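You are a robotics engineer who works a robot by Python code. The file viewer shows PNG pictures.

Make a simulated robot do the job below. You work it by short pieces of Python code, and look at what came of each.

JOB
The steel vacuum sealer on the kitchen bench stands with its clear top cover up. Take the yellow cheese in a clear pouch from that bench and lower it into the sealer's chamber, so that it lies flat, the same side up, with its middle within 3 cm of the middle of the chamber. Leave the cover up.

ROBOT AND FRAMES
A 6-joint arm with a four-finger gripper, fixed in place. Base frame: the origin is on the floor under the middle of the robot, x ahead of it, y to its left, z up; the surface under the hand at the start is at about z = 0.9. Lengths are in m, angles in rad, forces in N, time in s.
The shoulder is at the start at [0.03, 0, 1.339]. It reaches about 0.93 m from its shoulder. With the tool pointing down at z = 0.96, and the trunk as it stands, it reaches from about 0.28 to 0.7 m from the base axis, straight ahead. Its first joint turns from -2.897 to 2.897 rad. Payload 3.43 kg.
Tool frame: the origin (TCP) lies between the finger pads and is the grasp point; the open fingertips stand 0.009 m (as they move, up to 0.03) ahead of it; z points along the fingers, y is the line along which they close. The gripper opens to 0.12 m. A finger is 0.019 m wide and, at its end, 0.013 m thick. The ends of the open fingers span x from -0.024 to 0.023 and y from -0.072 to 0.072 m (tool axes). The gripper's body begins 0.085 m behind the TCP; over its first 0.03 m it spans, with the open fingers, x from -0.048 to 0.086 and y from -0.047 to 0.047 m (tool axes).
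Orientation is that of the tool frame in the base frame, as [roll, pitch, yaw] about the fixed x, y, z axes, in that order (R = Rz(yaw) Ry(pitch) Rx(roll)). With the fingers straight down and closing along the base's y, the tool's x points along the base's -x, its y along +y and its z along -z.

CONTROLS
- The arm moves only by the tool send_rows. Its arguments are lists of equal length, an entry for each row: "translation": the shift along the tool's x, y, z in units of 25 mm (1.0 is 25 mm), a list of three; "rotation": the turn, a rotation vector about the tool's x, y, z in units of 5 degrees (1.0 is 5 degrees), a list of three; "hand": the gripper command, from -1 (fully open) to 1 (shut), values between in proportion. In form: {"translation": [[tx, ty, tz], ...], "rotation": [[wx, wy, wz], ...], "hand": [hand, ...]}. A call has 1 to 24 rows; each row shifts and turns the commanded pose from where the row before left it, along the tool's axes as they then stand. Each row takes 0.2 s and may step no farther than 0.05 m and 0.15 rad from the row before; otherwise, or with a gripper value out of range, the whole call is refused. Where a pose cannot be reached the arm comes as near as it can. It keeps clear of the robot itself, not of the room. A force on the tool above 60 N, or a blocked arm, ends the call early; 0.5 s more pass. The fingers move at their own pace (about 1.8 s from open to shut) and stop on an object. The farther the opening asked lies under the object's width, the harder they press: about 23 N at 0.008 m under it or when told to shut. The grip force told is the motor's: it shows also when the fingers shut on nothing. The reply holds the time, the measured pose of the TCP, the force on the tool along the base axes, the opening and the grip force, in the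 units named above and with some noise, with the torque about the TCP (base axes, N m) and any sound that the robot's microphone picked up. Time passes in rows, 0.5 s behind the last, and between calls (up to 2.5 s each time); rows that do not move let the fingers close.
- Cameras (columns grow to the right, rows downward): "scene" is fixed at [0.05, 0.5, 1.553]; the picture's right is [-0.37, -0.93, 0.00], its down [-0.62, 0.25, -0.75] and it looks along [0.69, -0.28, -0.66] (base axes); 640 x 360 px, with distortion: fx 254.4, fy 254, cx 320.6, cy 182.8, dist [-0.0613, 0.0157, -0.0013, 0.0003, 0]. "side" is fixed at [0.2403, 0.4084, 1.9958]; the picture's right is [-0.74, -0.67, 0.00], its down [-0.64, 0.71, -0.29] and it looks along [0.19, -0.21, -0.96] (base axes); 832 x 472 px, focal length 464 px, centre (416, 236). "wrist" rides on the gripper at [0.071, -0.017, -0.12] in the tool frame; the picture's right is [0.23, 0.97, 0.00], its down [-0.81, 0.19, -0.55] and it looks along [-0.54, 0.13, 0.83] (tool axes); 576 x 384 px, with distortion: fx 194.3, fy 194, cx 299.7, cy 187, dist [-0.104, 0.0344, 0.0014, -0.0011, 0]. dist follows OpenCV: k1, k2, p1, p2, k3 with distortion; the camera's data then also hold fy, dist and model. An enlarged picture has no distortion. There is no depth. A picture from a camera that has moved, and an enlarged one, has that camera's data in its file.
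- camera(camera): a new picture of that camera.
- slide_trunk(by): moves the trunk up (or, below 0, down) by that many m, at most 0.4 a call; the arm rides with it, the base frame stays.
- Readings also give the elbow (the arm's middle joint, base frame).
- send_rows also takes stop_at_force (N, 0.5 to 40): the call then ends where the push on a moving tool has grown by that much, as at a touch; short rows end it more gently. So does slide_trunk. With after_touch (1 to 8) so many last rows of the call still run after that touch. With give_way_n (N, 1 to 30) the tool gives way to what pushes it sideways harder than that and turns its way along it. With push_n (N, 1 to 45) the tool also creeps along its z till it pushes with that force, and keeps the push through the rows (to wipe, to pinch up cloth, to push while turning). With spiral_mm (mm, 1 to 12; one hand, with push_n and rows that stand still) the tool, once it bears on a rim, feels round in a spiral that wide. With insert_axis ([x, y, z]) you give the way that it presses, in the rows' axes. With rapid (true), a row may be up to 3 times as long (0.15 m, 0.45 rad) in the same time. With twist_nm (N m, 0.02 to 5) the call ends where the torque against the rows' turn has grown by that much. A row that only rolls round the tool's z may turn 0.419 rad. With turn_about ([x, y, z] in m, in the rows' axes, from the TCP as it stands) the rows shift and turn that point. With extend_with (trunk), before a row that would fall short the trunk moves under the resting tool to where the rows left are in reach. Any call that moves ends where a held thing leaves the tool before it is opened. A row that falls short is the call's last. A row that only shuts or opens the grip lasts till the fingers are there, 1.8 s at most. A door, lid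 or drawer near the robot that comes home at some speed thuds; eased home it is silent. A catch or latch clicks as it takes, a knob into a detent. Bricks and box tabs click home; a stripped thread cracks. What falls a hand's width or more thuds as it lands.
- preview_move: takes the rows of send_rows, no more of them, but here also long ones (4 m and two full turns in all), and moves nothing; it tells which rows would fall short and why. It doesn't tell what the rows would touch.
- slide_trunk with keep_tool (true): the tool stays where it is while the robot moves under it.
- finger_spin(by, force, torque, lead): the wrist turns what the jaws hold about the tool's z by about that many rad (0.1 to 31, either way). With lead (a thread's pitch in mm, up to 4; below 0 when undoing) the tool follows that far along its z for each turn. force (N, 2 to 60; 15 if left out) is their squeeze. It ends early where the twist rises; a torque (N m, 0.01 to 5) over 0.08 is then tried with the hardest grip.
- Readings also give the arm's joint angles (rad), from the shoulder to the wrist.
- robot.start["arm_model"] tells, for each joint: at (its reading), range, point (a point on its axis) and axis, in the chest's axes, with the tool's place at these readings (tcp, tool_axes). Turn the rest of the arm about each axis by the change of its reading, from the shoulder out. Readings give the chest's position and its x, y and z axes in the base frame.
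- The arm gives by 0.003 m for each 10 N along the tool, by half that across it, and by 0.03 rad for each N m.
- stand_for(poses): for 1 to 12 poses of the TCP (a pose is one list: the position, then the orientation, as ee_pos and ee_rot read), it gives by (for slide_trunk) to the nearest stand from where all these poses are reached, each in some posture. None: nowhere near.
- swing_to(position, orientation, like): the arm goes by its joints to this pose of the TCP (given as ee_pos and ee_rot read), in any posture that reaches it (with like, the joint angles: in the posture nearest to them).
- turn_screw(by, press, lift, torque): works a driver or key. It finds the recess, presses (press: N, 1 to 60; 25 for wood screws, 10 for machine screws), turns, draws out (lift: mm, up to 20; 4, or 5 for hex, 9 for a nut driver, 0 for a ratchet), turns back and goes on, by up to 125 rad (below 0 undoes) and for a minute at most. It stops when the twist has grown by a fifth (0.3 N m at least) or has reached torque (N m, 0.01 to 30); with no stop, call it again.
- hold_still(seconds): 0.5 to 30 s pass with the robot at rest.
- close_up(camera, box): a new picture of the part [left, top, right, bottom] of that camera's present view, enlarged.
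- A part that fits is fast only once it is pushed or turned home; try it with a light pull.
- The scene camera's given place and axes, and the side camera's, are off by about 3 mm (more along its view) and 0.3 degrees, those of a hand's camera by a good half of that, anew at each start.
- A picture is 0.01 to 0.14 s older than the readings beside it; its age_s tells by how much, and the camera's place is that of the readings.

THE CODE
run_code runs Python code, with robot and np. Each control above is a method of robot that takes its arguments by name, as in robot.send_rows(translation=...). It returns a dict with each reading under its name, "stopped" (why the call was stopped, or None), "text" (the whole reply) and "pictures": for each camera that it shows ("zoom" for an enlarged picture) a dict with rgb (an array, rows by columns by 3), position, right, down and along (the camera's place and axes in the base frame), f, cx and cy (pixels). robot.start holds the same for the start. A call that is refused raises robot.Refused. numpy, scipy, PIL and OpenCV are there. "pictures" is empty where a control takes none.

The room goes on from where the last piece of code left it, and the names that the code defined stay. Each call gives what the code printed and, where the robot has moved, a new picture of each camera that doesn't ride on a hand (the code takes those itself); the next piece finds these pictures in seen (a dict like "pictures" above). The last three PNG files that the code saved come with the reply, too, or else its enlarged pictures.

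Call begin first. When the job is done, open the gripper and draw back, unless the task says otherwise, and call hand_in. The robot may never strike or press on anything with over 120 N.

Request:
begin()

```text
The code runs in /workdir/runs/start0.
clock: 0.0
ee_pos: [0.4661, -0.1273, 1.3141]
ee_rot: [-3.141, -0.001, 3.141]
ft_force: [-0.1, -0.7, 0.6]
moment: [0.02, 0.02, -0.03]
finger_gap: 0.1195
gripper_force: 0.0
joint angles: [0.284, 0.307, 0.0, 1.695, 0.0, 1.141, -0.284]
elbow: [0.167, -0.0395, 1.6653]
trunk travel left (down, up): [-0.25, 0.19]
chest position: [-0.0007, -0.0006, 1.3385]
chest axes: [[1.0, 0.0, 0.0], [0.0, 1.0, 0.0], [0.0, 0.0, 1.0]]
at 0 s; pictures: scene, side
```

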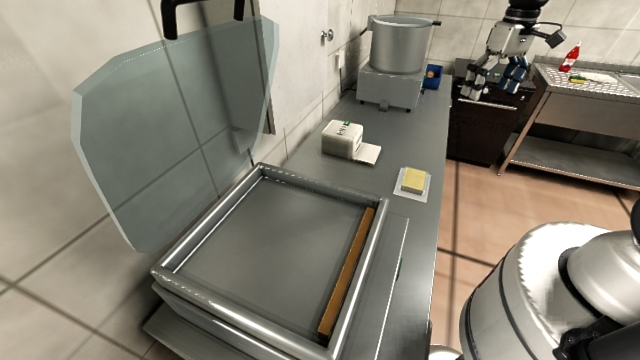

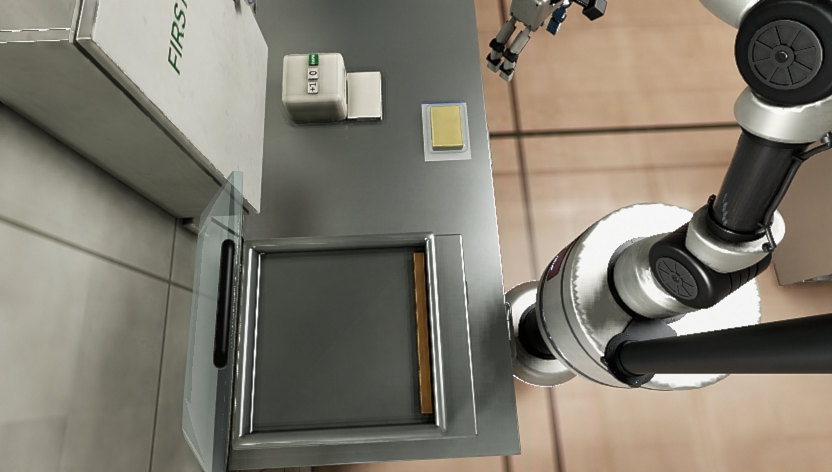

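```python
print(robot.start.keys())
for k,v in robot.start.items():
    if k not in('pictures',): print(k, v)
for k,p in robot.start['pictures'].items():
    print(k,{a:b for a,b in p.items() if a!='rgb'})
from PIL import Image
r=robot.camera(camera='wrist'); print(r['text']); print({a:b for a,b in r['pictures']['wrist'].items() if a!='rgb'})
Image.fromarray(r['pictures']['wrist']['rgb']).save('w.png')
z1=robot.close_up(camera='side',box=[390,85,500,175])
Image.fromarray(z1['pictures']['zoom']['rgb']).save('z1.png')
z2=robot.close_up(camera='scene',box=[370,150,460,215])
Image.fromarray(z2['pictures']['zoom']['rgb']).save('z2.png')
print(z1['text']);print({a:b for a,b in z1['pictures']['zoom'].items() if a!='rgb'})
```

```text
dict_keys(['stopped', 'text', 'clock', 'ee_pos', 'ee_rot', 'ft_force', 'moment', 'finger_gap', 'gripper_force', 'joint angles', 'elbow', 'trunk travel left (down, up)', 'chest position', 'chest axes', 'pictures', 'arm_model'])
stopped None
text clock: 0.0
ee_pos: [0.4661, -0.1273, 1.3141]
ee_rot: [-3.141, -0.001, 3.141]
ft_force: [-0.1, -0.7, 0.6]
moment: [0.02, 0.02, -0.03]
finger_gap: 0.1195
gripper_force: 0.0
joint angles: [0.284, 0.307, 0.0, 1.695, 0.0, 1.141, -0.284]
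elbow: [0.167, -0.0395, 1.6653]
trunk travel left (down, up): [-0.25, 0.19]
chest position: [-0.0007, -0.0006, 1.3385]
chest axes: [[1.0, 0.0, 0.0], [0.0, 1.0, 0.0], [0.0, 0.0, 1.0]]
clock 0.0
ee_pos [0.4661, -0.1273, 1.3141]
ee_rot [-3.141, -0.001, 3.141]
ft_force [-0.1, -0.7, 0.6]
moment [0.02, 0.02, -0.03]
finger_gap 0.1195
gripper_force 0.0
joint angles [0.284, 0.307, 0.0, 1.695, 0.0, 1.141, -0.284]
elbow [0.167, -0.0395, 1.6653]
trunk travel left (down, up) [-0.25, 0.19]
chest position [-0.0007, -0.0006, 1.3385]
chest axes [[1.0, 0.0, 0.0], [0.0, 1.0, 0.0], [0.0, 0.0, 1.0]]
arm_model {'at': [0.28501, 0.30648, 0.0, 1.69437, 0.0, 1.14057, -0.28501], 'range': [[-2.86234, 2.86234], [-1.46608, 2.05949], [0.0, 0.0], [0.03491, 2.56563], [-2.86234, 2.86234], [-2.00713, 2.00713], [-3.00197, 3.00197]], 'point': [[0.03, 0.0, -0.1638], [0.03, 0.0, 0.0], [0.0607, -0.009, 0.1011], [0.1663, -0.0399, 0.3259], [0.2722, -0.071, 0.316], [0.4658, -0.1277, 0.2235], [0.4658, -0.1277, 0.1535]], 'axis': [[0.0, 0.0, -1.0], [0.2812, 0.9596, 0.0], [0.0, 0.0, 0.0], [0.2812, 0.9596, 0.0], [0.8722, -0.2556, -0.4171], [0.2812, 0.9596, 0.0], [-0.0001, 0.0, -1.0]], 'slides': [False, False, False, False, False, False, False], 'tcp': [0.4657, -0.1277, -0.0245], 'tool_axes': [[-1.0, 0.0, 0.0001], [0.0, 1.0, 0.0], [-0.0001, 0.0, -1.0]]}
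scene {'position': array([0.05 , 0.5  , 1.553]), 'right': array([-0.3741, -0.9274,  0.    ]), 'down': array([-0.6164,  0.2486, -0.7471]), 'along': array([ 0.6929, -0.2795, -0.6647]), 'f': 254.4, 'cx': 320.6, 'cy': 182.8, 'fy': 254.0, 'dist': array([-0.0613,  0.0157, -0.0013,  0.0003,  0.    ]), 'model': 'radial', 'age_s': 0.106}
wrist {'position': array([ 0.3947, -0.1458,  1.4338]), 'right': array([-0.2297,  0.9732,  0.0013]), 'down': array([0.8112, 0.1907, 0.5529]), 'along': array([ 0.5378,  0.128 , -0.8333]), 'f': 194.3, 'cx': 299.7, 'cy': 187.0, 'fy': 194.0, 'dist': array([-0.104 ,  0.0344,  0.0014, -0.0011,  0.    ]), 'model': 'radial', 'age_s': 0.026}
side {'position': array([0.2403, 0.4084, 1.9958]), 'right': array([-0.7407, -0.6718,  0.    ]), 'down': array([-0.6439,  0.71  , -0.2851]), 'along': array([ 0.1916, -0.2112, -0.9585]), 'f': 464.2, 'cx': 416.0, 'cy': 236.0, 'age_s': 0.112}
taken
{'position': array([ 0.3947, -0.1458,  1.4338]), 'right': array([-0.2297,  0.9732,  0.0013]), 'down': array([0.8112, 0.1907, 0.5529]), 'along': array([ 0.5378,  0.128 , -0.8333]), 'f': 194.3, 'cx': 299.7, 'cy': 187.0, 'fy': 194.0, 'dist': array([-0.104 ,  0.0344,  0.0014, -0.0011,  0.    ]), 'model': 'radial', 'age_s': 0.026}
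5.24 times; it has an f, cx and cy of its own
{'position': array([0.2403, 0.4084, 1.9958]), 'right': array([-0.7407, -0.6718,  0.    ]), 'down': array([-0.6439,  0.71  , -0.2851]), 'along': array([ 0.1916, -0.2112, -0.9585]), 'f': 2434.7, 'cx': 263.9, 'cy': 791.9, 'age_s': 0.112}
at 0 s; pictures: w.png, z1.png, z2.png
```

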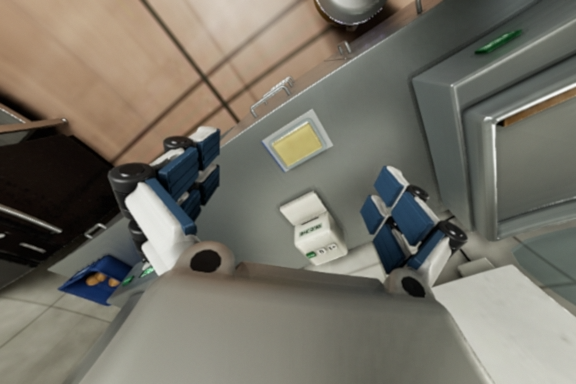

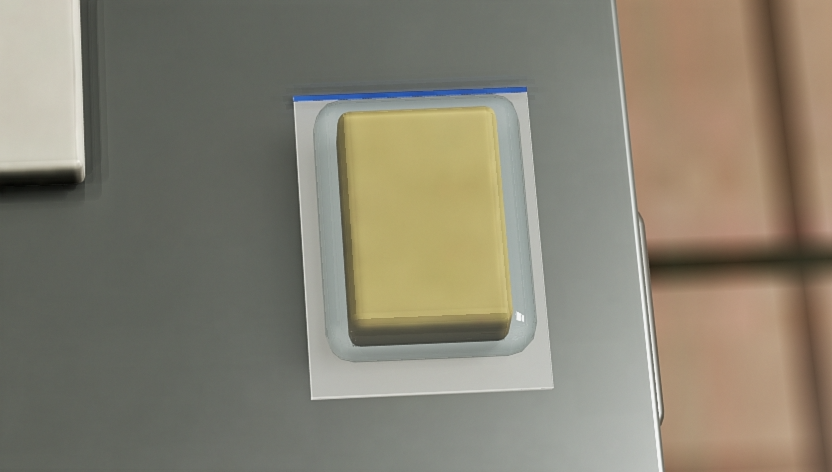

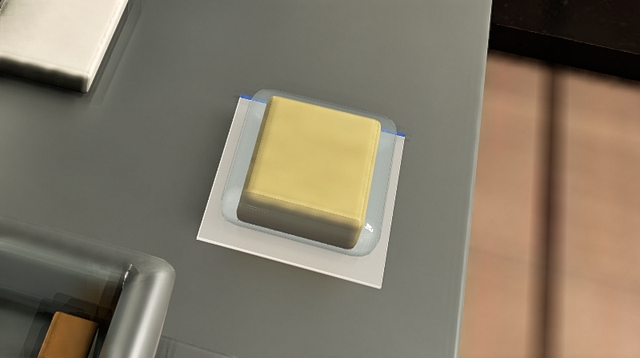

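```python
import cv2
from scipy.spatial.transform import Rotation as Rot
def ray(p,u,v):
    K=np.array([[p['f'],0,p['cx']],[0,p.get('fy',p['f']),p['cy']],[0,0,1]])
    if 'dist' in p:
        xy=cv2.undistortPointsIter(np.array([[[u,v]]],float),K,np.array(p['dist']),None,None,(3,100,1e-9))[0,0]
    else: xy=[(u-p['cx'])/p['f'],(v-p['cy'])/p['f']]
    d=p['right']*xy[0]+p['down']*xy[1]+p['along']
    return np.array(p['position']),d/np.linalg.norm(d)
def onz(p,u,v,z):
    o,d=ray(p,u,v); return o+d*(z-o[2])/d[2]
def tri(*obs):
    A=np.zeros((3,3));b=np.zeros(3);rs=[ray(*o) for o in obs]
    for o,d in rs:
        M=np.eye(3)-np.outer(d,d);A+=M;b+=M@o
    x=np.linalg.solve(A,b)
    return x,[round(float(np.linalg.norm(np.cross(x-o,d))),4) for o,d in rs]
def proj(p,X):
    X=np.atleast_2d(X)-p['position']
    c=np.stack([X@p['right'],X@p['down'],X@p['along']],1)
    K=np.array([[p['f'],0,p['cx']],[0,p.get('fy',p['f']),p['cy']],[0,0,1]])
    return cv2.projectPoints(c,np.zeros(3),np.zeros(3),K,np.array(p.get('dist',np.zeros(5))))[0][:,0]
np.set_printoptions(precision=4,suppress=True)
a=z1['pictures']['zoom'];b=z2['pictures']['zoom']
print('pouch')
for pa,pb in [((293,97),(240,96)),((527,87),(406,134)),((553,388),(381,288)),((311,399),(197,239))]:
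    print(tri((a,*pa),(b,*pb)))
print('cheese top')
for pa,pb in [((343,113),(272,97)),((495,108),(380,120)),((511,316),(363,221)),((356,322),(246,194))]:
    print(tri((a,*pa),(b,*pb)))
z3=robot.close_up(camera='side',box=[170,210,530,470])['pictures']['zoom']
Image.fromarray(z3['rgb']).save('z3.png')
z4=robot.close_up(camera='scene',box=[130,150,450,360])['pictures']['zoom']
Image.fromarray(z4['rgb']).save('z4.png')
z5=robot.close_up(camera='wrist',box=[245,95,350,185])['pictures']['zoom']
Image.fromarray(z5['rgb']).save('z5.png')
```

```text
pouch
(array([ 0.6971, -0.121 ,  0.8992]), [0.0024, 0.0024])
(array([ 0.6105, -0.2047,  0.9022]), [0.0027, 0.0027])
(array([ 0.4918, -0.0854,  0.8994]), [0.0026, 0.0026])
(array([ 0.5773, -0.0012,  0.8976]), [0.0024, 0.0024])
cheese top
(array([ 0.6622, -0.1185,  0.9244]), [0.0019, 0.0019])
(array([ 0.6058, -0.1687,  0.9299]), [0.0018, 0.0018])
(array([ 0.5245, -0.0869,  0.9306]), [0.0025, 0.0025])
(array([ 0.5801, -0.0363,  0.9249]), [0.0023, 0.0023])
at 0 s; pictures: z3.png, z4.png, z5.png
```

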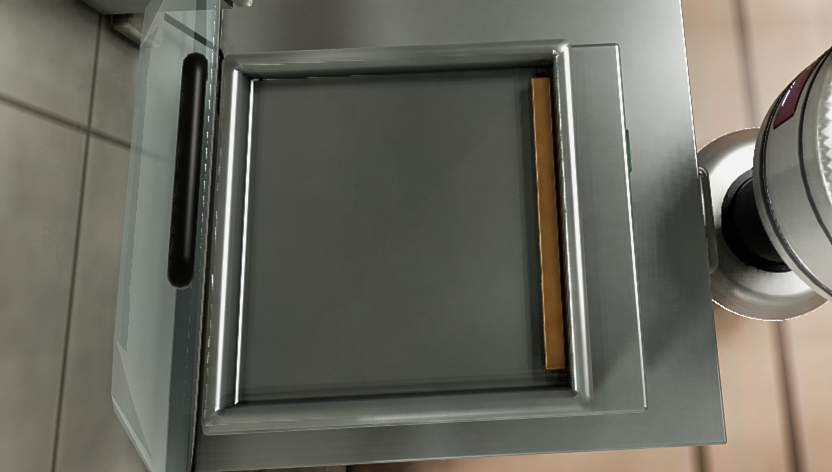

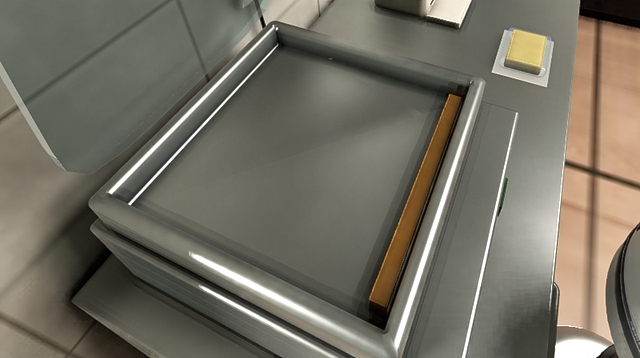

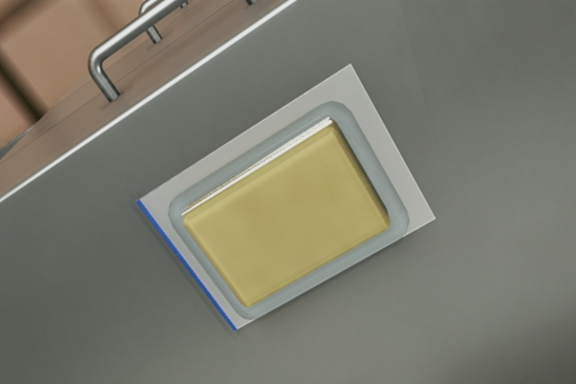

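```python
print('pouch 3 views')
for pa,pb,pc in [((293,97),(240,96),(236,330)),((527,87),(406,134),(136,201)),((553,388),(381,288),(350,65)),((311,399),(197,239),(435,218))]:
    print(tri((a,*pa),(b,*pb),(z5,*pc)), onz(z5,*pc,0.9), onz(a,*pa,0.9), onz(b,*pb,0.9))
print('bar')
for pa,pb in [((532,78),(449,94)),((550,78),(462,97)),((565,369),(387,306)),((546,369),(369,300))]:
    print(tri((z3,*pa),(z4,*pb)))
print('rim corners (centre)')
for pa,pb in [((233,62),(274,25)),((562,47),(477,83)),((217,415),(100,200))]:
    print(tri((z3,*pa),(z4,*pb)))
print('front shelf', tri((z3,619,44),(z4,518,112)))
zs=[]
for i,(c,box) in enumerate([('side',[225,222,345,290]),('side',[370,222,490,290]),('side',[215,395,335,463]),('side',[380,385,500,453])]):
    zs.append(robot.close_up(camera=c,box=box)['pictures']['zoom'])
Image.fromarray(np.vstack([np.hstack([zs[0]['rgb'],zs[1]['rgb']]),np.hstack([zs[2]['rgb'],zs[3]['rgb']])])).save('c1.png')
zt=[]
for i,(c,box) in enumerate([('scene',[220,150,320,206]),('scene',[320,180,420,236]),('scene',[135,240,235,296]),('scene',[280,304,380,360])]):
    zt.append(robot.close_up(camera=c,box=box)['pictures']['zoom'])
Image.fromarray(np.vstack([np.hstack([zt[0]['rgb'],zt[1]['rgb']]),np.hstack([zt[2]['rgb'],zt[3]['rgb']])])).save('c2.png')
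print(zs[0]['rgb'].shape,zt[0]['rgb'].shape)
```

```text
pouch 3 views
(array([ 0.6971, -0.1216,  0.8982]), [0.0028, 0.0021, 0.0013]) [ 0.6946 -0.1219  0.9   ] [ 0.6982 -0.1186  0.9   ] [ 0.6951 -0.1222  0.9   ]
(array([ 0.6119, -0.2076,  0.8988]), [0.0034, 0.0024, 0.0012]) [ 0.6105 -0.2083  0.9   ] [ 0.6131 -0.2038  0.9   ] [ 0.6108 -0.2094  0.9   ]
(array([ 0.4923, -0.0871,  0.8971]), [0.0031, 0.0023, 0.001]) [ 0.491 -0.088  0.9  ] [ 0.4934 -0.0832  0.9   ] [ 0.4898 -0.087   0.9   ]
(array([ 0.5772, -0.0019,  0.8965]), [0.0028, 0.002, 0.0012]) [ 0.5749 -0.0033  0.9   ] [0.578  0.0016 0.9   ] [ 0.5741 -0.0015  0.9   ]
bar
(array([0.3983, 0.2391, 1.0999]), [0.0009, 0.0009])
(array([0.383 , 0.2266, 1.1037]), [0.001, 0.001])
(array([0.1728, 0.4379, 1.1026]), [0.0013, 0.0013])
(array([0.1865, 0.4511, 1.0947]), [0.001, 0.001])
rim corners (centre)
(array([0.651 , 0.4474, 1.1093]), [0.0002, 0.0002])
(array([0.3964, 0.1926, 1.1074]), [0.0006, 0.0006])
(array([0.3961, 0.7002, 1.1088]), [0.0028, 0.0028])
front shelf (array([0.3583, 0.1324, 1.0556]), [0.0011, 0.0011])
(472, 832, 3) (358, 640, 3)
at 0 s; pictures: c1.png, c2.png
```

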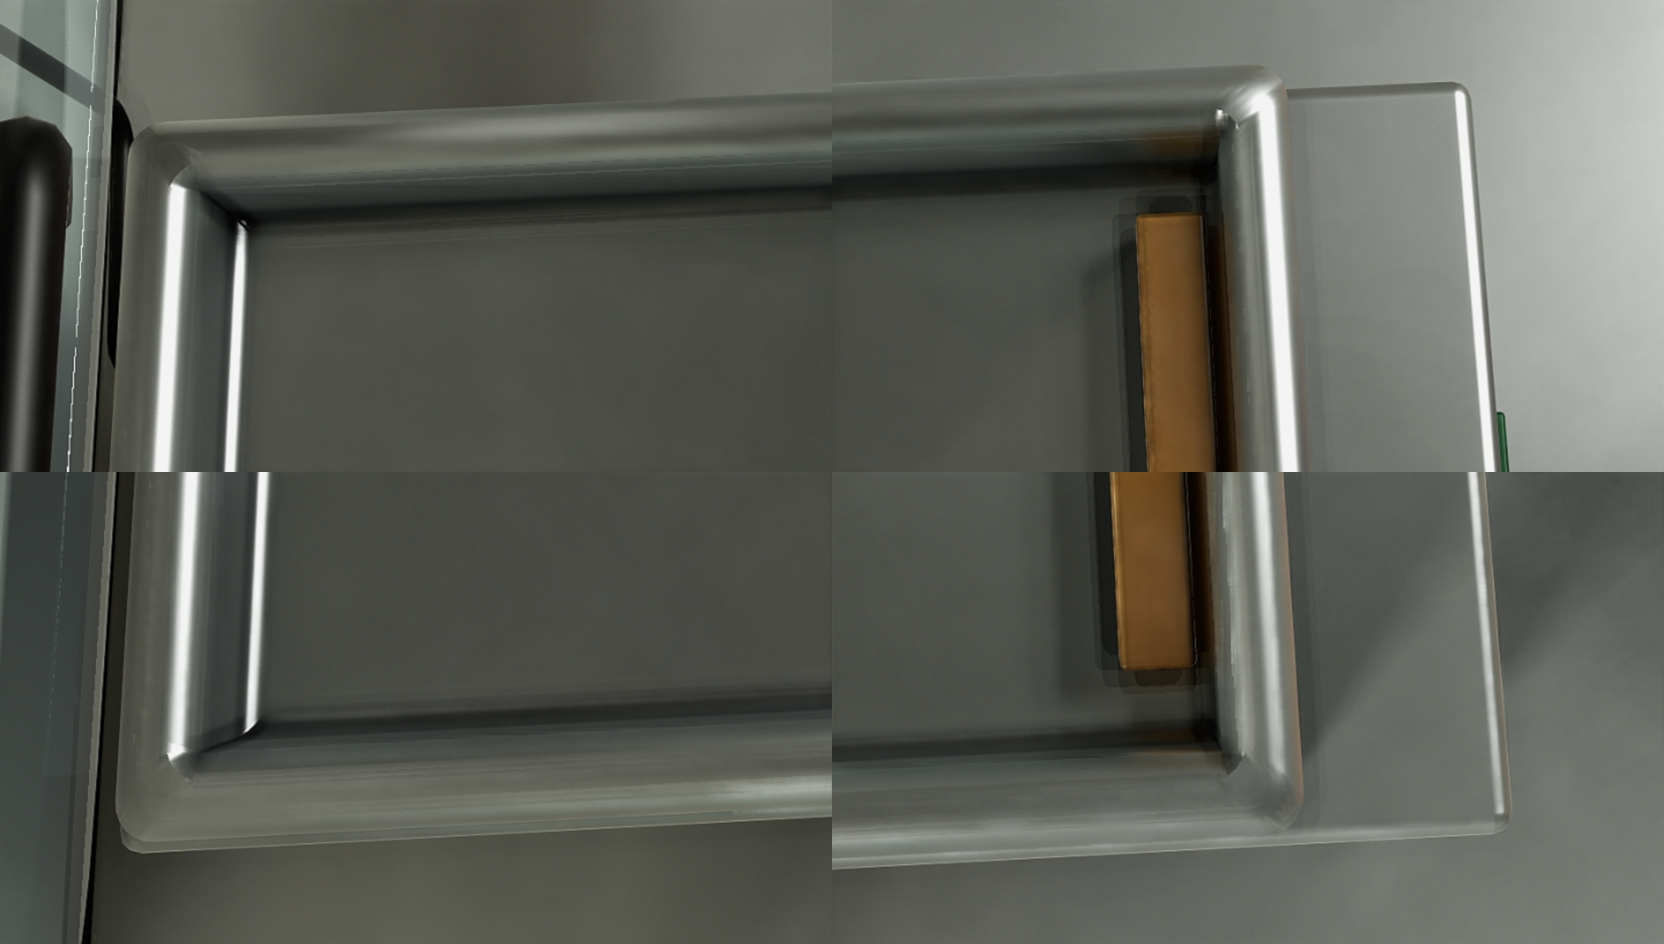

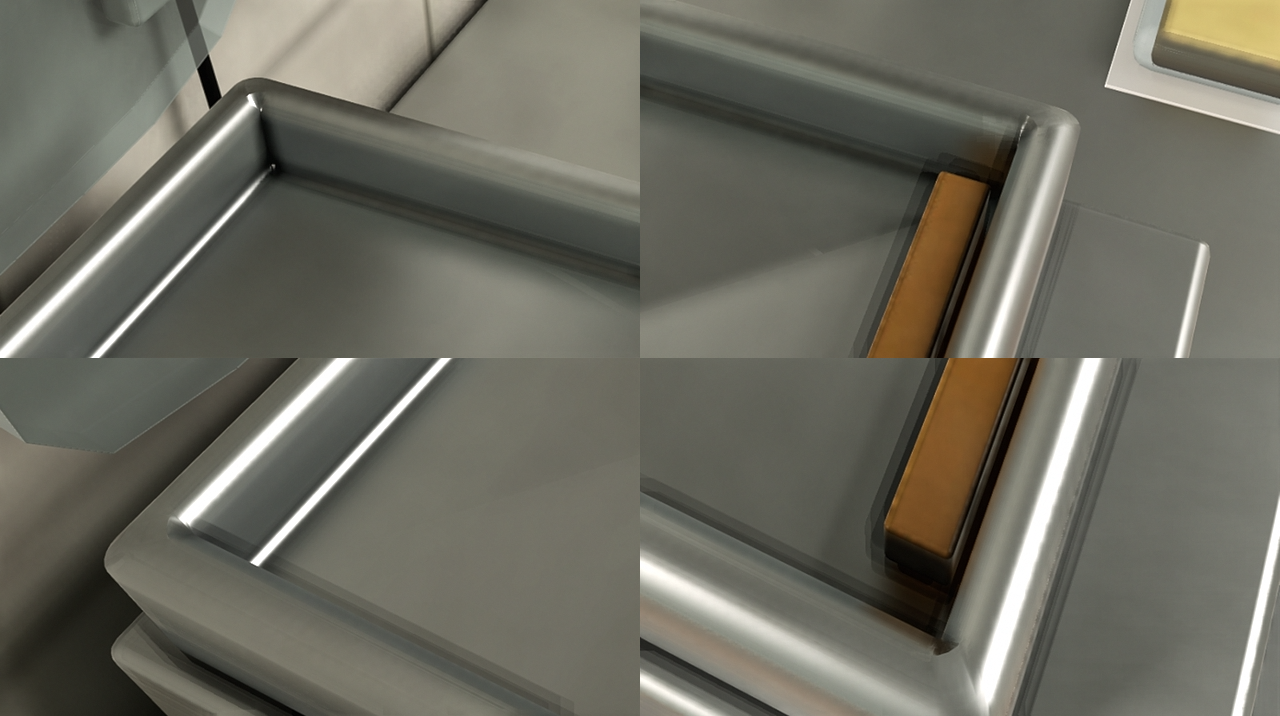

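```python
C=[tri((zs[0],184,176),(zt[0],254,97)),tri((zs[1],1230-832,118),(zt[1],1028-640,120)),tri((zs[2],180,762-472),(zt[2],180,524-358)),tri((zs[3],1236-832,764-472),(zt[3],944-640,648-358))]
for c in C: print(c)
CC=np.mean([c[0] for c in C],0);print('centre',CC)
print('floor corner',tri((zs[0],247,223),(zt[0],275,170)))
for z in (1.06,1.07):
    F=[onz(zs[0],247,223,z),onz(zs[1],1215-832,165,z),onz(zs[2],255,728-472,z),onz(zs[3],1212-832,735-472,z)]
    print(np.array(F),np.mean(F,0))
S=robot.start['pictures']
print('handle',tri((S['side'],228,245),(S['scene'],240,0)),tri((S['side'],220,362),(S['scene'],168,0)))
print('cover corners', tri((S['side'],242,171),(S['scene'],279,25)), tri((S['side'],183,430),(S['scene'],74,92)))
print('cabinet',tri((S['side'],259,213),(S['scene'],275,135)))
# top-down rectified
def ortho(p,z,x0=0.0,x1=1.0,y0=-0.4,y1=0.9,res=0.0015):
    xs=np.arange(x1,x0,-res);ys=np.arange(y1,y0,-res)
    X,Y=np.meshgrid(xs,ys,indexing='ij')
    uv=proj(p,np.stack([X.ravel(),Y.ravel(),np.full(X.size,z)],1)).reshape(*X.shape,2).astype(np.float32)
    return cv2.remap(p['rgb'],uv[...,0],uv[...,1],cv2.INTER_LINEAR)
Image.fromarray(ortho(S['side'],1.11)).save('o.png')
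zz=robot.close_up(camera='scene',box=[40,0,360,180])['pictures']['zoom']
Image.fromarray(zz['rgb']).save('o2.png')
```

```text
(array([0.6395, 0.4485, 1.1162]), [0.0002, 0.0002])
(array([0.3948, 0.2041, 1.1179]), [0.0004, 0.0004])
(array([0.3972, 0.6925, 1.1138]), [0.0005, 0.0005])
(array([0.1506, 0.4484, 1.1108]), [0.0002, 0.0002])
centre [0.3955 0.4484 1.1147]
floor corner (array([0.6317, 0.4469, 1.0795]), [0.0006, 0.0006])
[[0.6402 0.4483 1.06  ]
 [0.3987 0.205  1.06  ]
 [0.3981 0.6912 1.06  ]
 [0.1552 0.4497 1.06  ]] [0.3981 0.4486 1.06  ]
[[0.6359 0.4479 1.07  ]
 [0.3971 0.2072 1.07  ]
 [0.3964 0.6882 1.07  ]
 [0.1561 0.4493 1.07  ]] [0.3964 0.4481 1.07  ]
handle (array([0.4788, 0.4458, 1.5159]), [0.0002, 0.0002]) (array([0.3893, 0.5282, 1.5276]), [0.0001, 0.0001])
cover corners (array([0.5617, 0.3744, 1.468 ]), [0.0002, 0.0002]) (array([0.3857, 0.6345, 1.4519]), [0.0125, 0.0125])
cabinet (array([0.6394, 0.3925, 1.2009]), [0.0002, 0.0002])
at 0 s; pictures: o.png, o2.png
```

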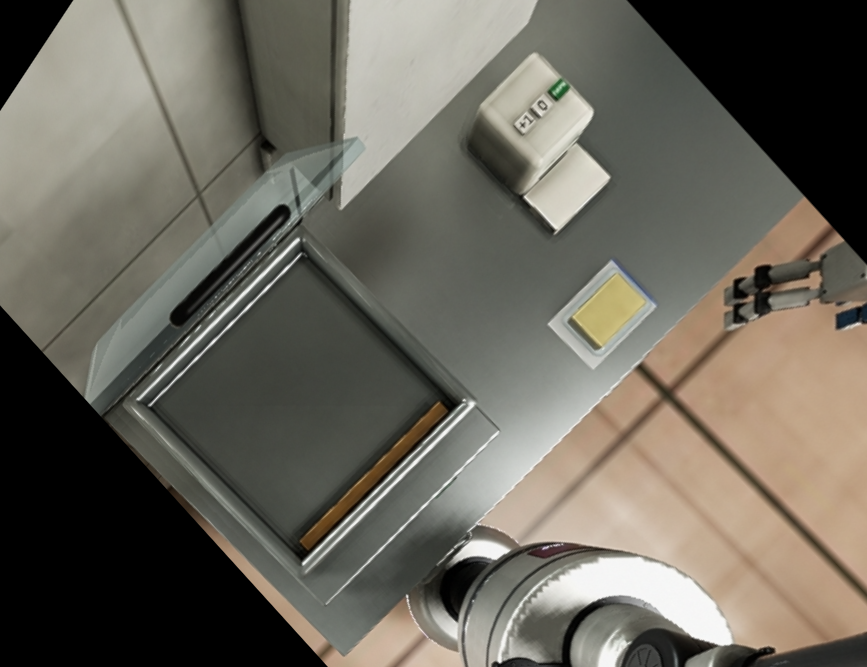

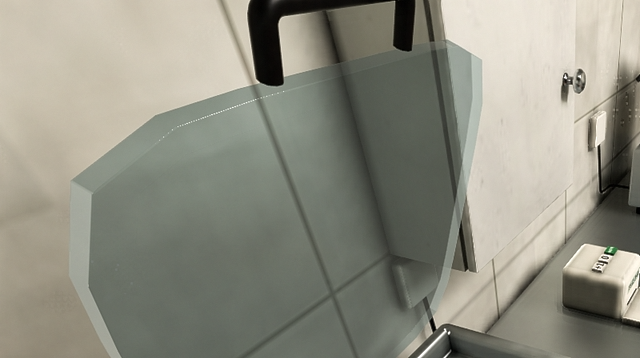

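```python
zc=robot.close_up(camera='side',box=[60,150,360,472])['pictures']['zoom']
Image.fromarray(zc['rgb']).save('o.png');print(zc['rgb'].shape)
zd=robot.close_up(camera='side',box=[470,0,832,205])['pictures']['zoom']
Image.fromarray(zd['rgb']).save('o2.png')
ze=robot.close_up(camera='scene',box=[420,0,620,112])['pictures']['zoom']
Image.fromarray(ze['rgb']).save('o3.png')
```

```text
(472, 832, 3)
at 0 s; pictures: o.png, o2.png, o3.png
```

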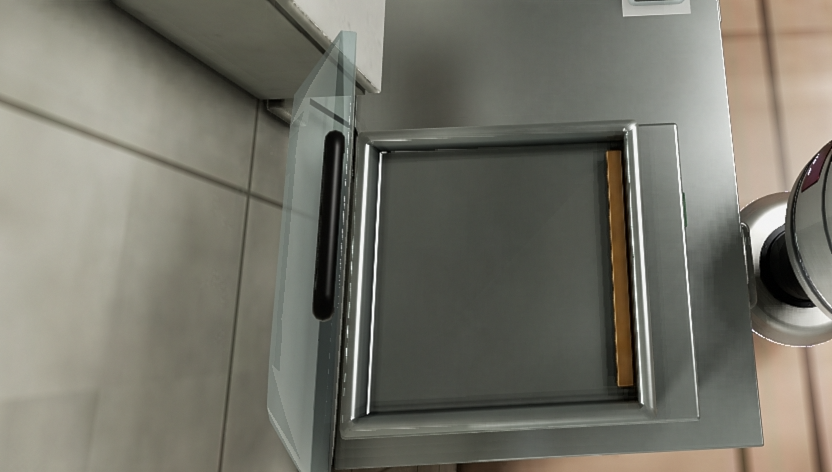

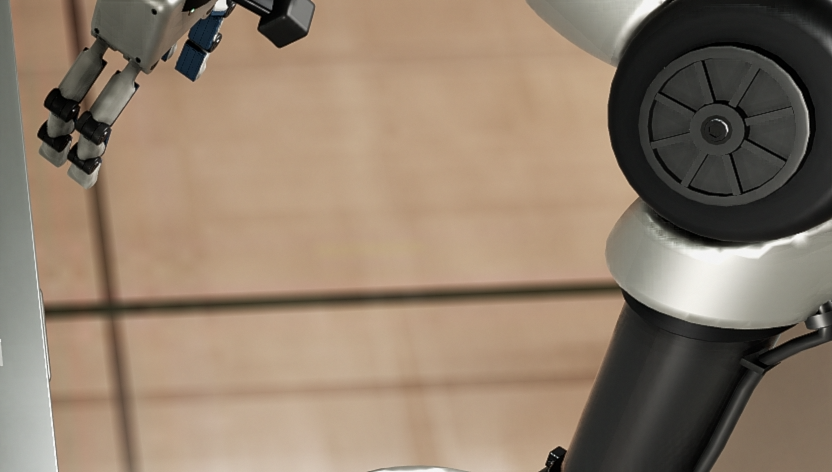

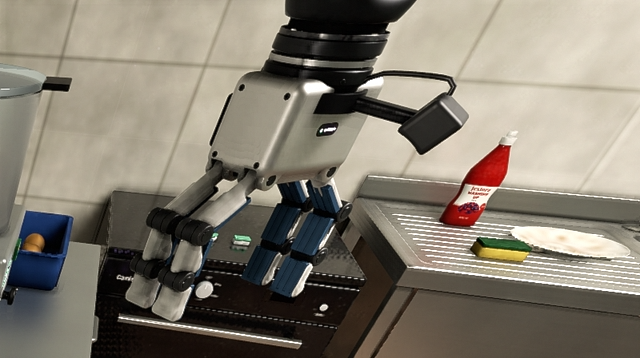

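```python
U=np.array([1,1,0])/2**.5;V=np.array([1,-1,0])/2**.5;Z=np.array([0,0,1.])
def Rm(r): return Rot.from_euler('xyz',r).as_matrix()
R0=np.diag([-1.,1,-1])
def Rt(yaw,tilt=0):
    # tilt>0: hand body leans toward tool +x
    return Rot.from_euler('z',yaw,degrees=True).as_matrix()@R0@Rot.from_euler('y',-tilt,degrees=True).as_matrix()
last=robot.start
def rows_to(p,R,step=0.02,astep=0.08,p0=None,Rs=None,n=None):
    p0=np.array(last['ee_pos']) if p0 is None else p0
    Rs=Rm(last['ee_rot']) if Rs is None else Rs
    d=np.array(p)-p0; w=Rot.from_matrix(Rs.T@R).as_rotvec()
    if n is None: n=int(max(1,np.ceil(np.linalg.norm(d)/step),np.ceil(np.linalg.norm(w)/astep)))
    T=[];W=[];Rc=Rs.copy()
    for i in range(n):
        T.append((Rc.T@d/n/0.025).tolist());W.append((w/n/np.radians(5)).tolist())
        Rc=Rc@Rot.from_rotvec(w/n).as_matrix()
    return T,W
def show(r):
    print({k:r.get(k) for k in ['stopped','ee_pos','ee_rot','ft_force','moment','finger_gap','gripper_force','joint angles','elbow']})
def go(p,R,hand,step=0.02,astep=0.08,**kw):
    global last
    T,W=rows_to(p,R,step,astep)
    for i in range(0,len(T),24):
        last=robot.send_rows(translation=T[i:i+24],rotation=W[i:i+24],hand=[hand]*len(T[i:i+24]),**kw)
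        if last['stopped']: break
    print(last['text'].replace('\n',' | '))
    return last
def prev(p,R,hand=-1):
    T,W=rows_to(p,R,0.04,0.14)
    print(robot.preview_move(translation=T,rotation=W,hand=[hand]*len(T))['text'])
def grip(h,n=3):
    global last
    last=robot.send_rows(translation=[[0,0,0]]*n,rotation=[[0,0,0]]*n,hand=[h]*n)
    print(last['text'].replace('\n',' | '));return last
def cam(c,fn=None,box=None):
    p=robot.camera(camera=c)['pictures'][c] if box is None else robot.close_up(camera=c,box=box)['pictures']['zoom']
    if fn: Image.fromarray(p['rgb']).save(fn)
    return p
print(Rt(-45,20))
prev([0.5925,-0.104,1.08],Rt(-45))
go([0.5925,-0.104,1.08],Rt(-45),-1)
w1=cam('wrist','w.png')
```

```text
[[-0.6645  0.7071  0.2418]
 [ 0.6645  0.7071 -0.2418]
 [-0.342   0.     -0.9397]]
every row is in reach
clock: 3.4 | ee_pos: [0.592, -0.1031, 1.0806] | ee_rot: [3.14, -0.005, 2.357] | ft_force: [-0.6, 0.4, 0.0] | moment: [-0.03, 0.0, 0.0] | finger_gap: 0.1195 | gripper_force: 0.0 | joint angles: [0.185, 0.932, 0.0, 1.374, 0.005, 0.836, 0.597] | elbow: [0.3331, -0.0552, 1.5199] | joints allow a turn about the tool's z of: [2.269, -3.491] | trunk travel left (down, up): [-0.25, 0.19] | chest position: [-0.0009, -0.0007, 1.3386] | chest axes: [[1.0, 0.0, 0.0002], [0.0, 1.0, 0.0001], [-0.0002, -0.0001, 1.0]]
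at 3 s; pictures: scene, side, w.png
```

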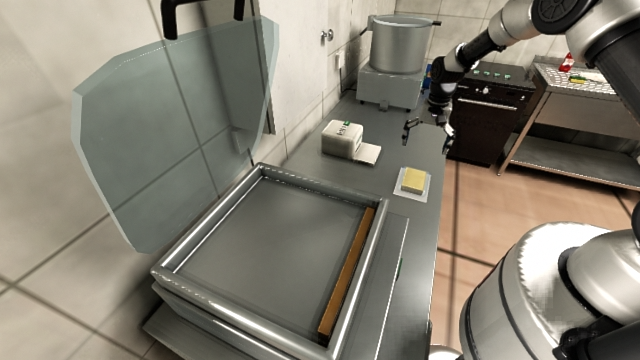

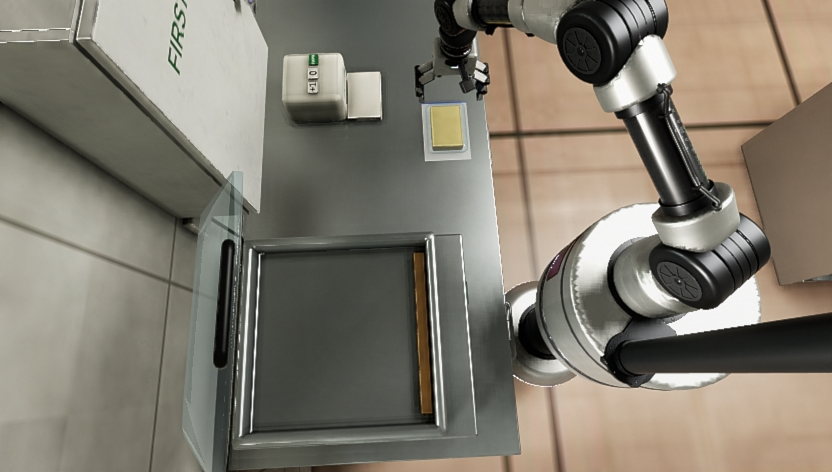

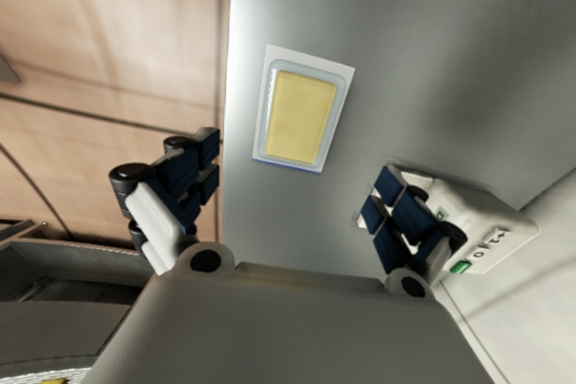

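```python
ims=[];FP=[]
for h in (-1,-0.63,-0.28):
    grip(h,4)
    p=cam('scene',box=[385,95,485,165]);q=cam('side',box=[405,45,505,115]);w=cam('wrist')
    FP.append((p,q,w,dict(last)))
    im=p['rgb'].copy()
    # marks at TCP +- gap/2, ahead 0,0.01,0.02,0.03
    R=Rm(last['ee_rot']);P=np.array(last['ee_pos']);g=last['finger_gap']
    for s in(-1,1):
        for dz in(0,0.01,0.02,0.03):
            uv=proj(p,P+R@np.array([0.023,s*g/2,dz]))[0]
            cv2.circle(im,(int(round(uv[0])),int(round(uv[1]))),2,(255,0,0),-1)
    ims.append(im)
Image.fromarray(np.vstack(ims)).save('f.png')
zw=cam('wrist','zw.png',box=[220,30,390,190])
za=cam('scene','za.png',box=[390,10,570,130])
```

```text
clock: 4.2 | ee_pos: [0.592, -0.1031, 1.0808] | ee_rot: [3.139, -0.002, 2.356] | ft_force: [-0.2, -0.9, -0.4] | mean force: [0.02, -0.37, -0.33] | moment: [0.01, -0.02, -0.01] | finger_gap: 0.1195 | gripper_force: 0.0 | joint angles: [0.185, 0.93, 0.0, 1.377, 0.005, 0.834, 0.595] | elbow: [0.3331, -0.0552, 1.5199] | joints allow a turn about the tool's z of: [2.269, -3.491] | trunk travel left (down, up): [-0.25, 0.19] | chest position: [-0.0008, -0.0006, 1.3385] | chest axes: [[1.0, 0.0, 0.0001], [0.0, 1.0, 0.0], [-0.0001, 0.0, 1.0]]
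clock: 5.6 | ee_pos: [0.5921, -0.1031, 1.0808] | ee_rot: [3.139, -0.002, 2.356] | ft_force: [0.1, 0.0, -0.1] | mean force: [-0.15, 0.13, -0.03] | moment: [0.0, 0.02, 0.01] | finger_gap: 0.0977 | gripper_force: 0.0 | joint angles: [0.185, 0.93, 0.0, 1.377, 0.005, 0.834, 0.595] | elbow: [0.3331, -0.0552, 1.5199] | joints allow a turn about the tool's z of: [2.269, -3.491] | trunk travel left (down, up): [-0.25, 0.19] | chest position: [-0.0007, -0.0006, 1.3385] | chest axes: [[1.0, 0.0, 0.0], [0.0, 1.0, 0.0], [0.0, 0.0, 1.0]]
clock: 7.0 | ee_pos: [0.5921, -0.1031, 1.0808] | ee_rot: [3.139, -0.002, 2.356] | ft_force: [0.4, -0.3, -0.2] | mean force: [0.01, 0.12, -0.15] | moment: [-0.01, 0.01, -0.01] | finger_gap: 0.077 | gripper_force: 0.2 | joint angles: [0.185, 0.93, 0.0, 1.377, 0.005, 0.834, 0.595] | elbow: [0.3331, -0.0552, 1.5199] | joints allow a turn about the tool's z of: [2.269, -3.491] | trunk travel left (down, up): [-0.25, 0.19] | chest position: [-0.0007, -0.0006, 1.3385] | chest axes: [[1.0, 0.0, 0.0], [0.0, 1.0, 0.0], [0.0, 0.0, 1.0]]
at 7 s; pictures: scene, side, f.png, zw.png, za.png
```

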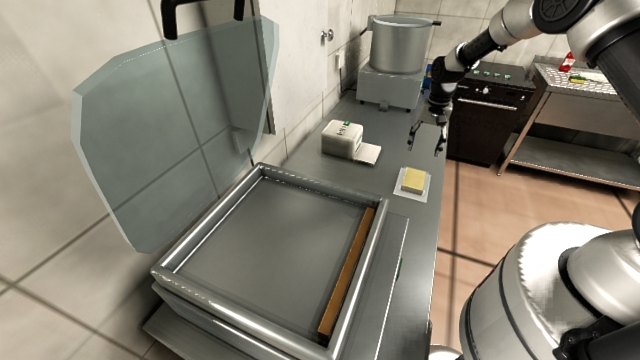

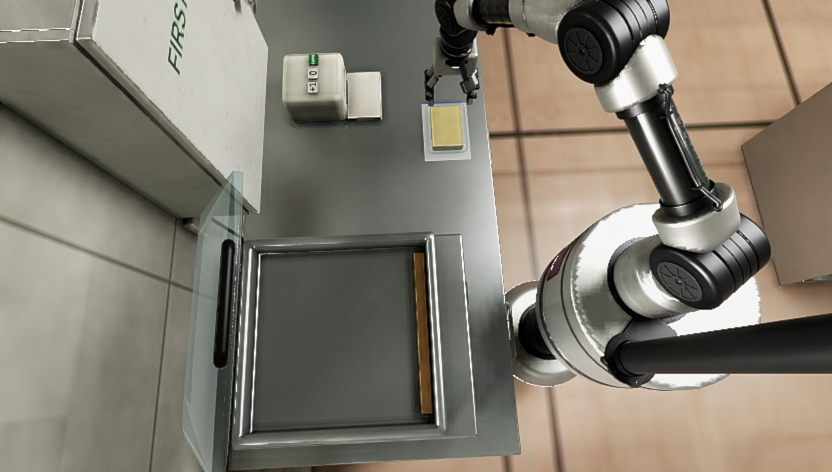

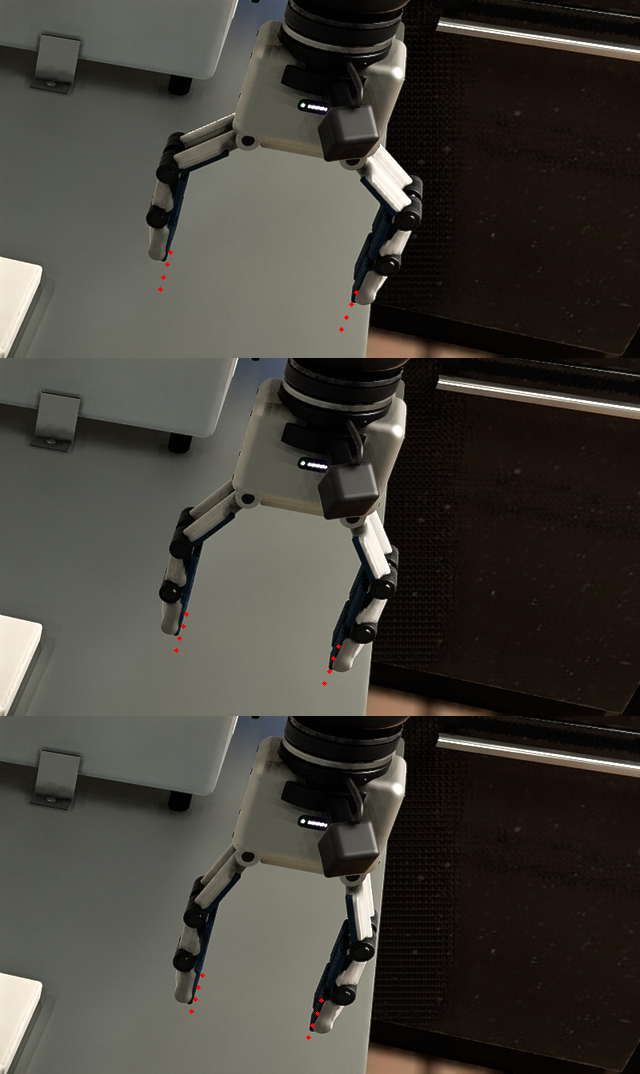

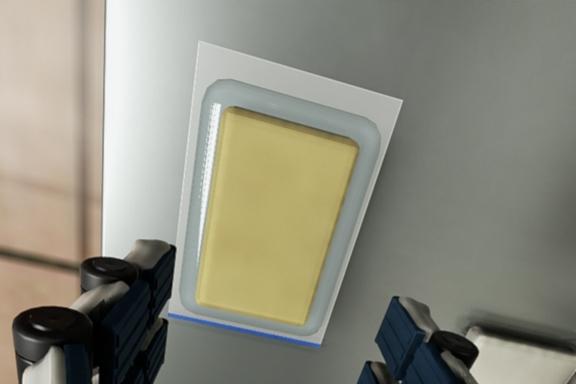

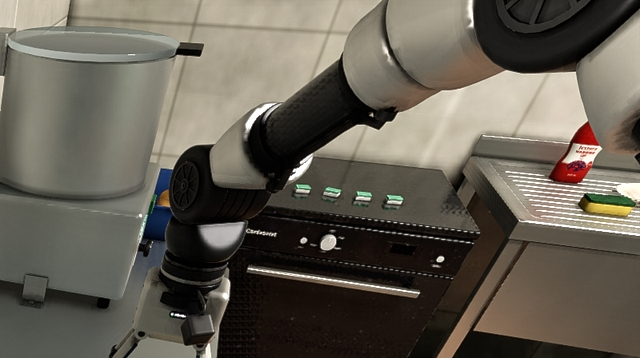

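```python
def uvz(X): X=np.array(X);return np.array([X@U,X@V,X[2]])
def P(u,v,z): return U*u+V*v+Z*z
print('pouch')
for pc,pz,pa in [((322,347),(236,330),(293,97)),((168,317),(136,201),(527,87)),((198,41),(350,65),(553,388)),((403,100),(435,218),(311,399))]:
    print(uvz(onz(zw,*pc,0.9)), uvz(tri((zw,*pc),(z5,*pz),(a,*pa))[0]))
print('cheese top')
for pc,pa,pb in [((305,325),(343,113),(272,97)),((197,304),(495,108),(380,120)),((227,111),(511,316),(363,221)),((359,147),(356,322),(246,194))]:
    t=tri((zw,*pc),(a,*pa),(b,*pb));print(uvz(t[0]),t[1],uvz(onz(zw,*pc,0.93)))
print('bulge',[uvz(onz(zw,*q,0.915)) for q in [(190,220),(352,240),(300,92),(250,322)]])
print('chamber',uvz(CC))
print(robot.stand_for(poses=[list(P(0.597,-0.037,1.10))+[3.1416,0,2.356],list(P(0.5,-0.037,1.2))+[3.1416,0,2.356],[0.5925,-0.104,0.925,3.1416,0,2.356]])['text'])
T=[];W=[];p0=np.array(last['ee_pos']);R=Rm(last['ee_rot'])
for q in [P(0.345,0.49,1.21),P(0.42,0.25,1.21),P(0.50,-0.037,1.21),P(0.54,-0.037,1.19),P(0.56,-0.037,1.125),P(0.597,-0.037,1.115),P(0.597,-0.037,1.09)]:
    t,w=rows_to(q,R,0.08,p0=p0,Rs=R);T+=t;W+=w;p0=q
print(len(T),robot.preview_move(translation=T,rotation=W,hand=[-1]*len(T))['text'])
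```

```text
pouch
[0.4045 0.5766 0.9   ] [0.4083 0.5815 0.8914]
[0.2823 0.5786 0.9   ] [0.2852 0.5806 0.8957]
[0.2816 0.4072 0.9   ] [0.2855 0.4084 0.8991]
[0.4024 0.4065 0.9   ] [0.4067 0.4085 0.8944]
cheese top
[0.3834 0.5513 0.9241] [0.0025, 0.003, 0.0013] [0.3801 0.547  0.93  ]
[0.3075 0.5491 0.9286] [0.0028, 0.0033, 0.0006] [0.3048 0.5487 0.93  ]
[0.3078 0.4343 0.9285] [0.0026, 0.0039, 0.0014] [0.3053 0.4345 0.93  ]
[0.3832 0.4353 0.9248] [0.0027, 0.0036, 0.0013] [0.3797 0.4342 0.93  ]
bulge [array([0.2913, 0.4992, 0.915 ]), array([0.3963, 0.4873, 0.915 ]), array([0.3417, 0.417 , 0.915 ]), array([0.3432, 0.5609, 0.915 ])]
chamber [ 0.5967 -0.0374  1.1147]
by: 0.0
14 every row is in reach
at 7 s; pictures: scene, side
```

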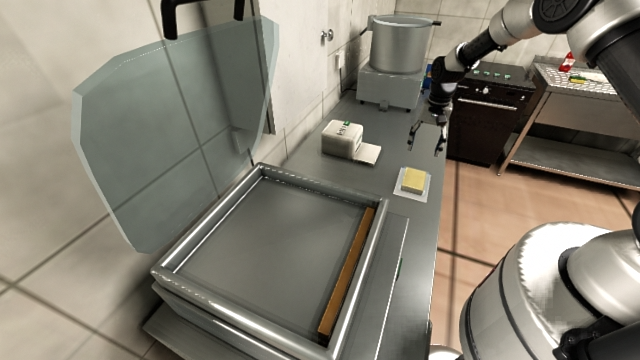

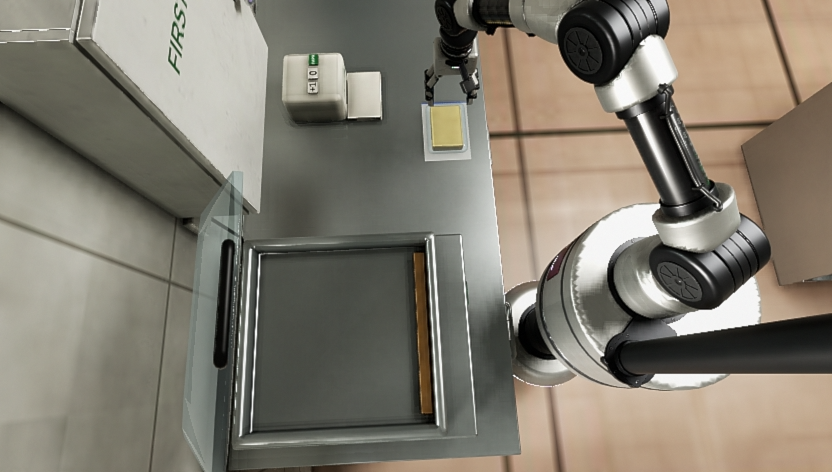

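```python
grip(-1,4)
go(P(0.3435,0.4925,0.96),Rt(-45),-1,step=0.015)
w2=cam('wrist','w.png')
s2=cam('scene','s.png',box=[370,140,460,210])
d2=cam('side','d.png',box=[390,75,500,175])
```

```text
clock: 8.6 | ee_pos: [0.5921, -0.1031, 1.0808] | ee_rot: [3.139, -0.002, 2.356] | ft_force: [0.7, 0.7, 0.4] | mean force: [0.06, 0.07, 0.02] | moment: [0.01, -0.01, -0.04] | finger_gap: 0.1198 | gripper_force: 0.0 | joint angles: [0.185, 0.93, 0.0, 1.377, 0.005, 0.834, 0.595] | elbow: [0.3331, -0.0552, 1.5199] | joints allow a turn about the tool's z of: [2.269, -3.491] | trunk travel left (down, up): [-0.25, 0.19] | chest position: [-0.0007, -0.0006, 1.3385] | chest axes: [[1.0, 0.0, 0.0], [0.0, 1.0, 0.0], [0.0, 0.0, 1.0]]
clock: 10.8 | ee_pos: [0.5915, -0.1085, 0.9592] | ee_rot: [-3.137, -0.001, 2.358] | ft_force: [0.3, 0.9, 0.0] | moment: [-0.01, 0.02, 0.03] | finger_gap: 0.1198 | gripper_force: 0.0 | joint angles: [0.188, 1.176, 0.0, 1.295, -0.007, 0.674, 0.6] | elbow: [0.3659, -0.0639, 1.4379] | joints allow a turn about the tool's z of: [2.269, -3.491] | trunk travel left (down, up): [-0.25, 0.19] | chest position: [-0.0005, -0.0005, 1.3385] | chest axes: [[1.0, 0.0, -0.0002], [0.0, 1.0, -0.0001], [0.0002, 0.0001, 1.0]]
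at 11 s; pictures: scene, side, w.png, s.png, d.png
```

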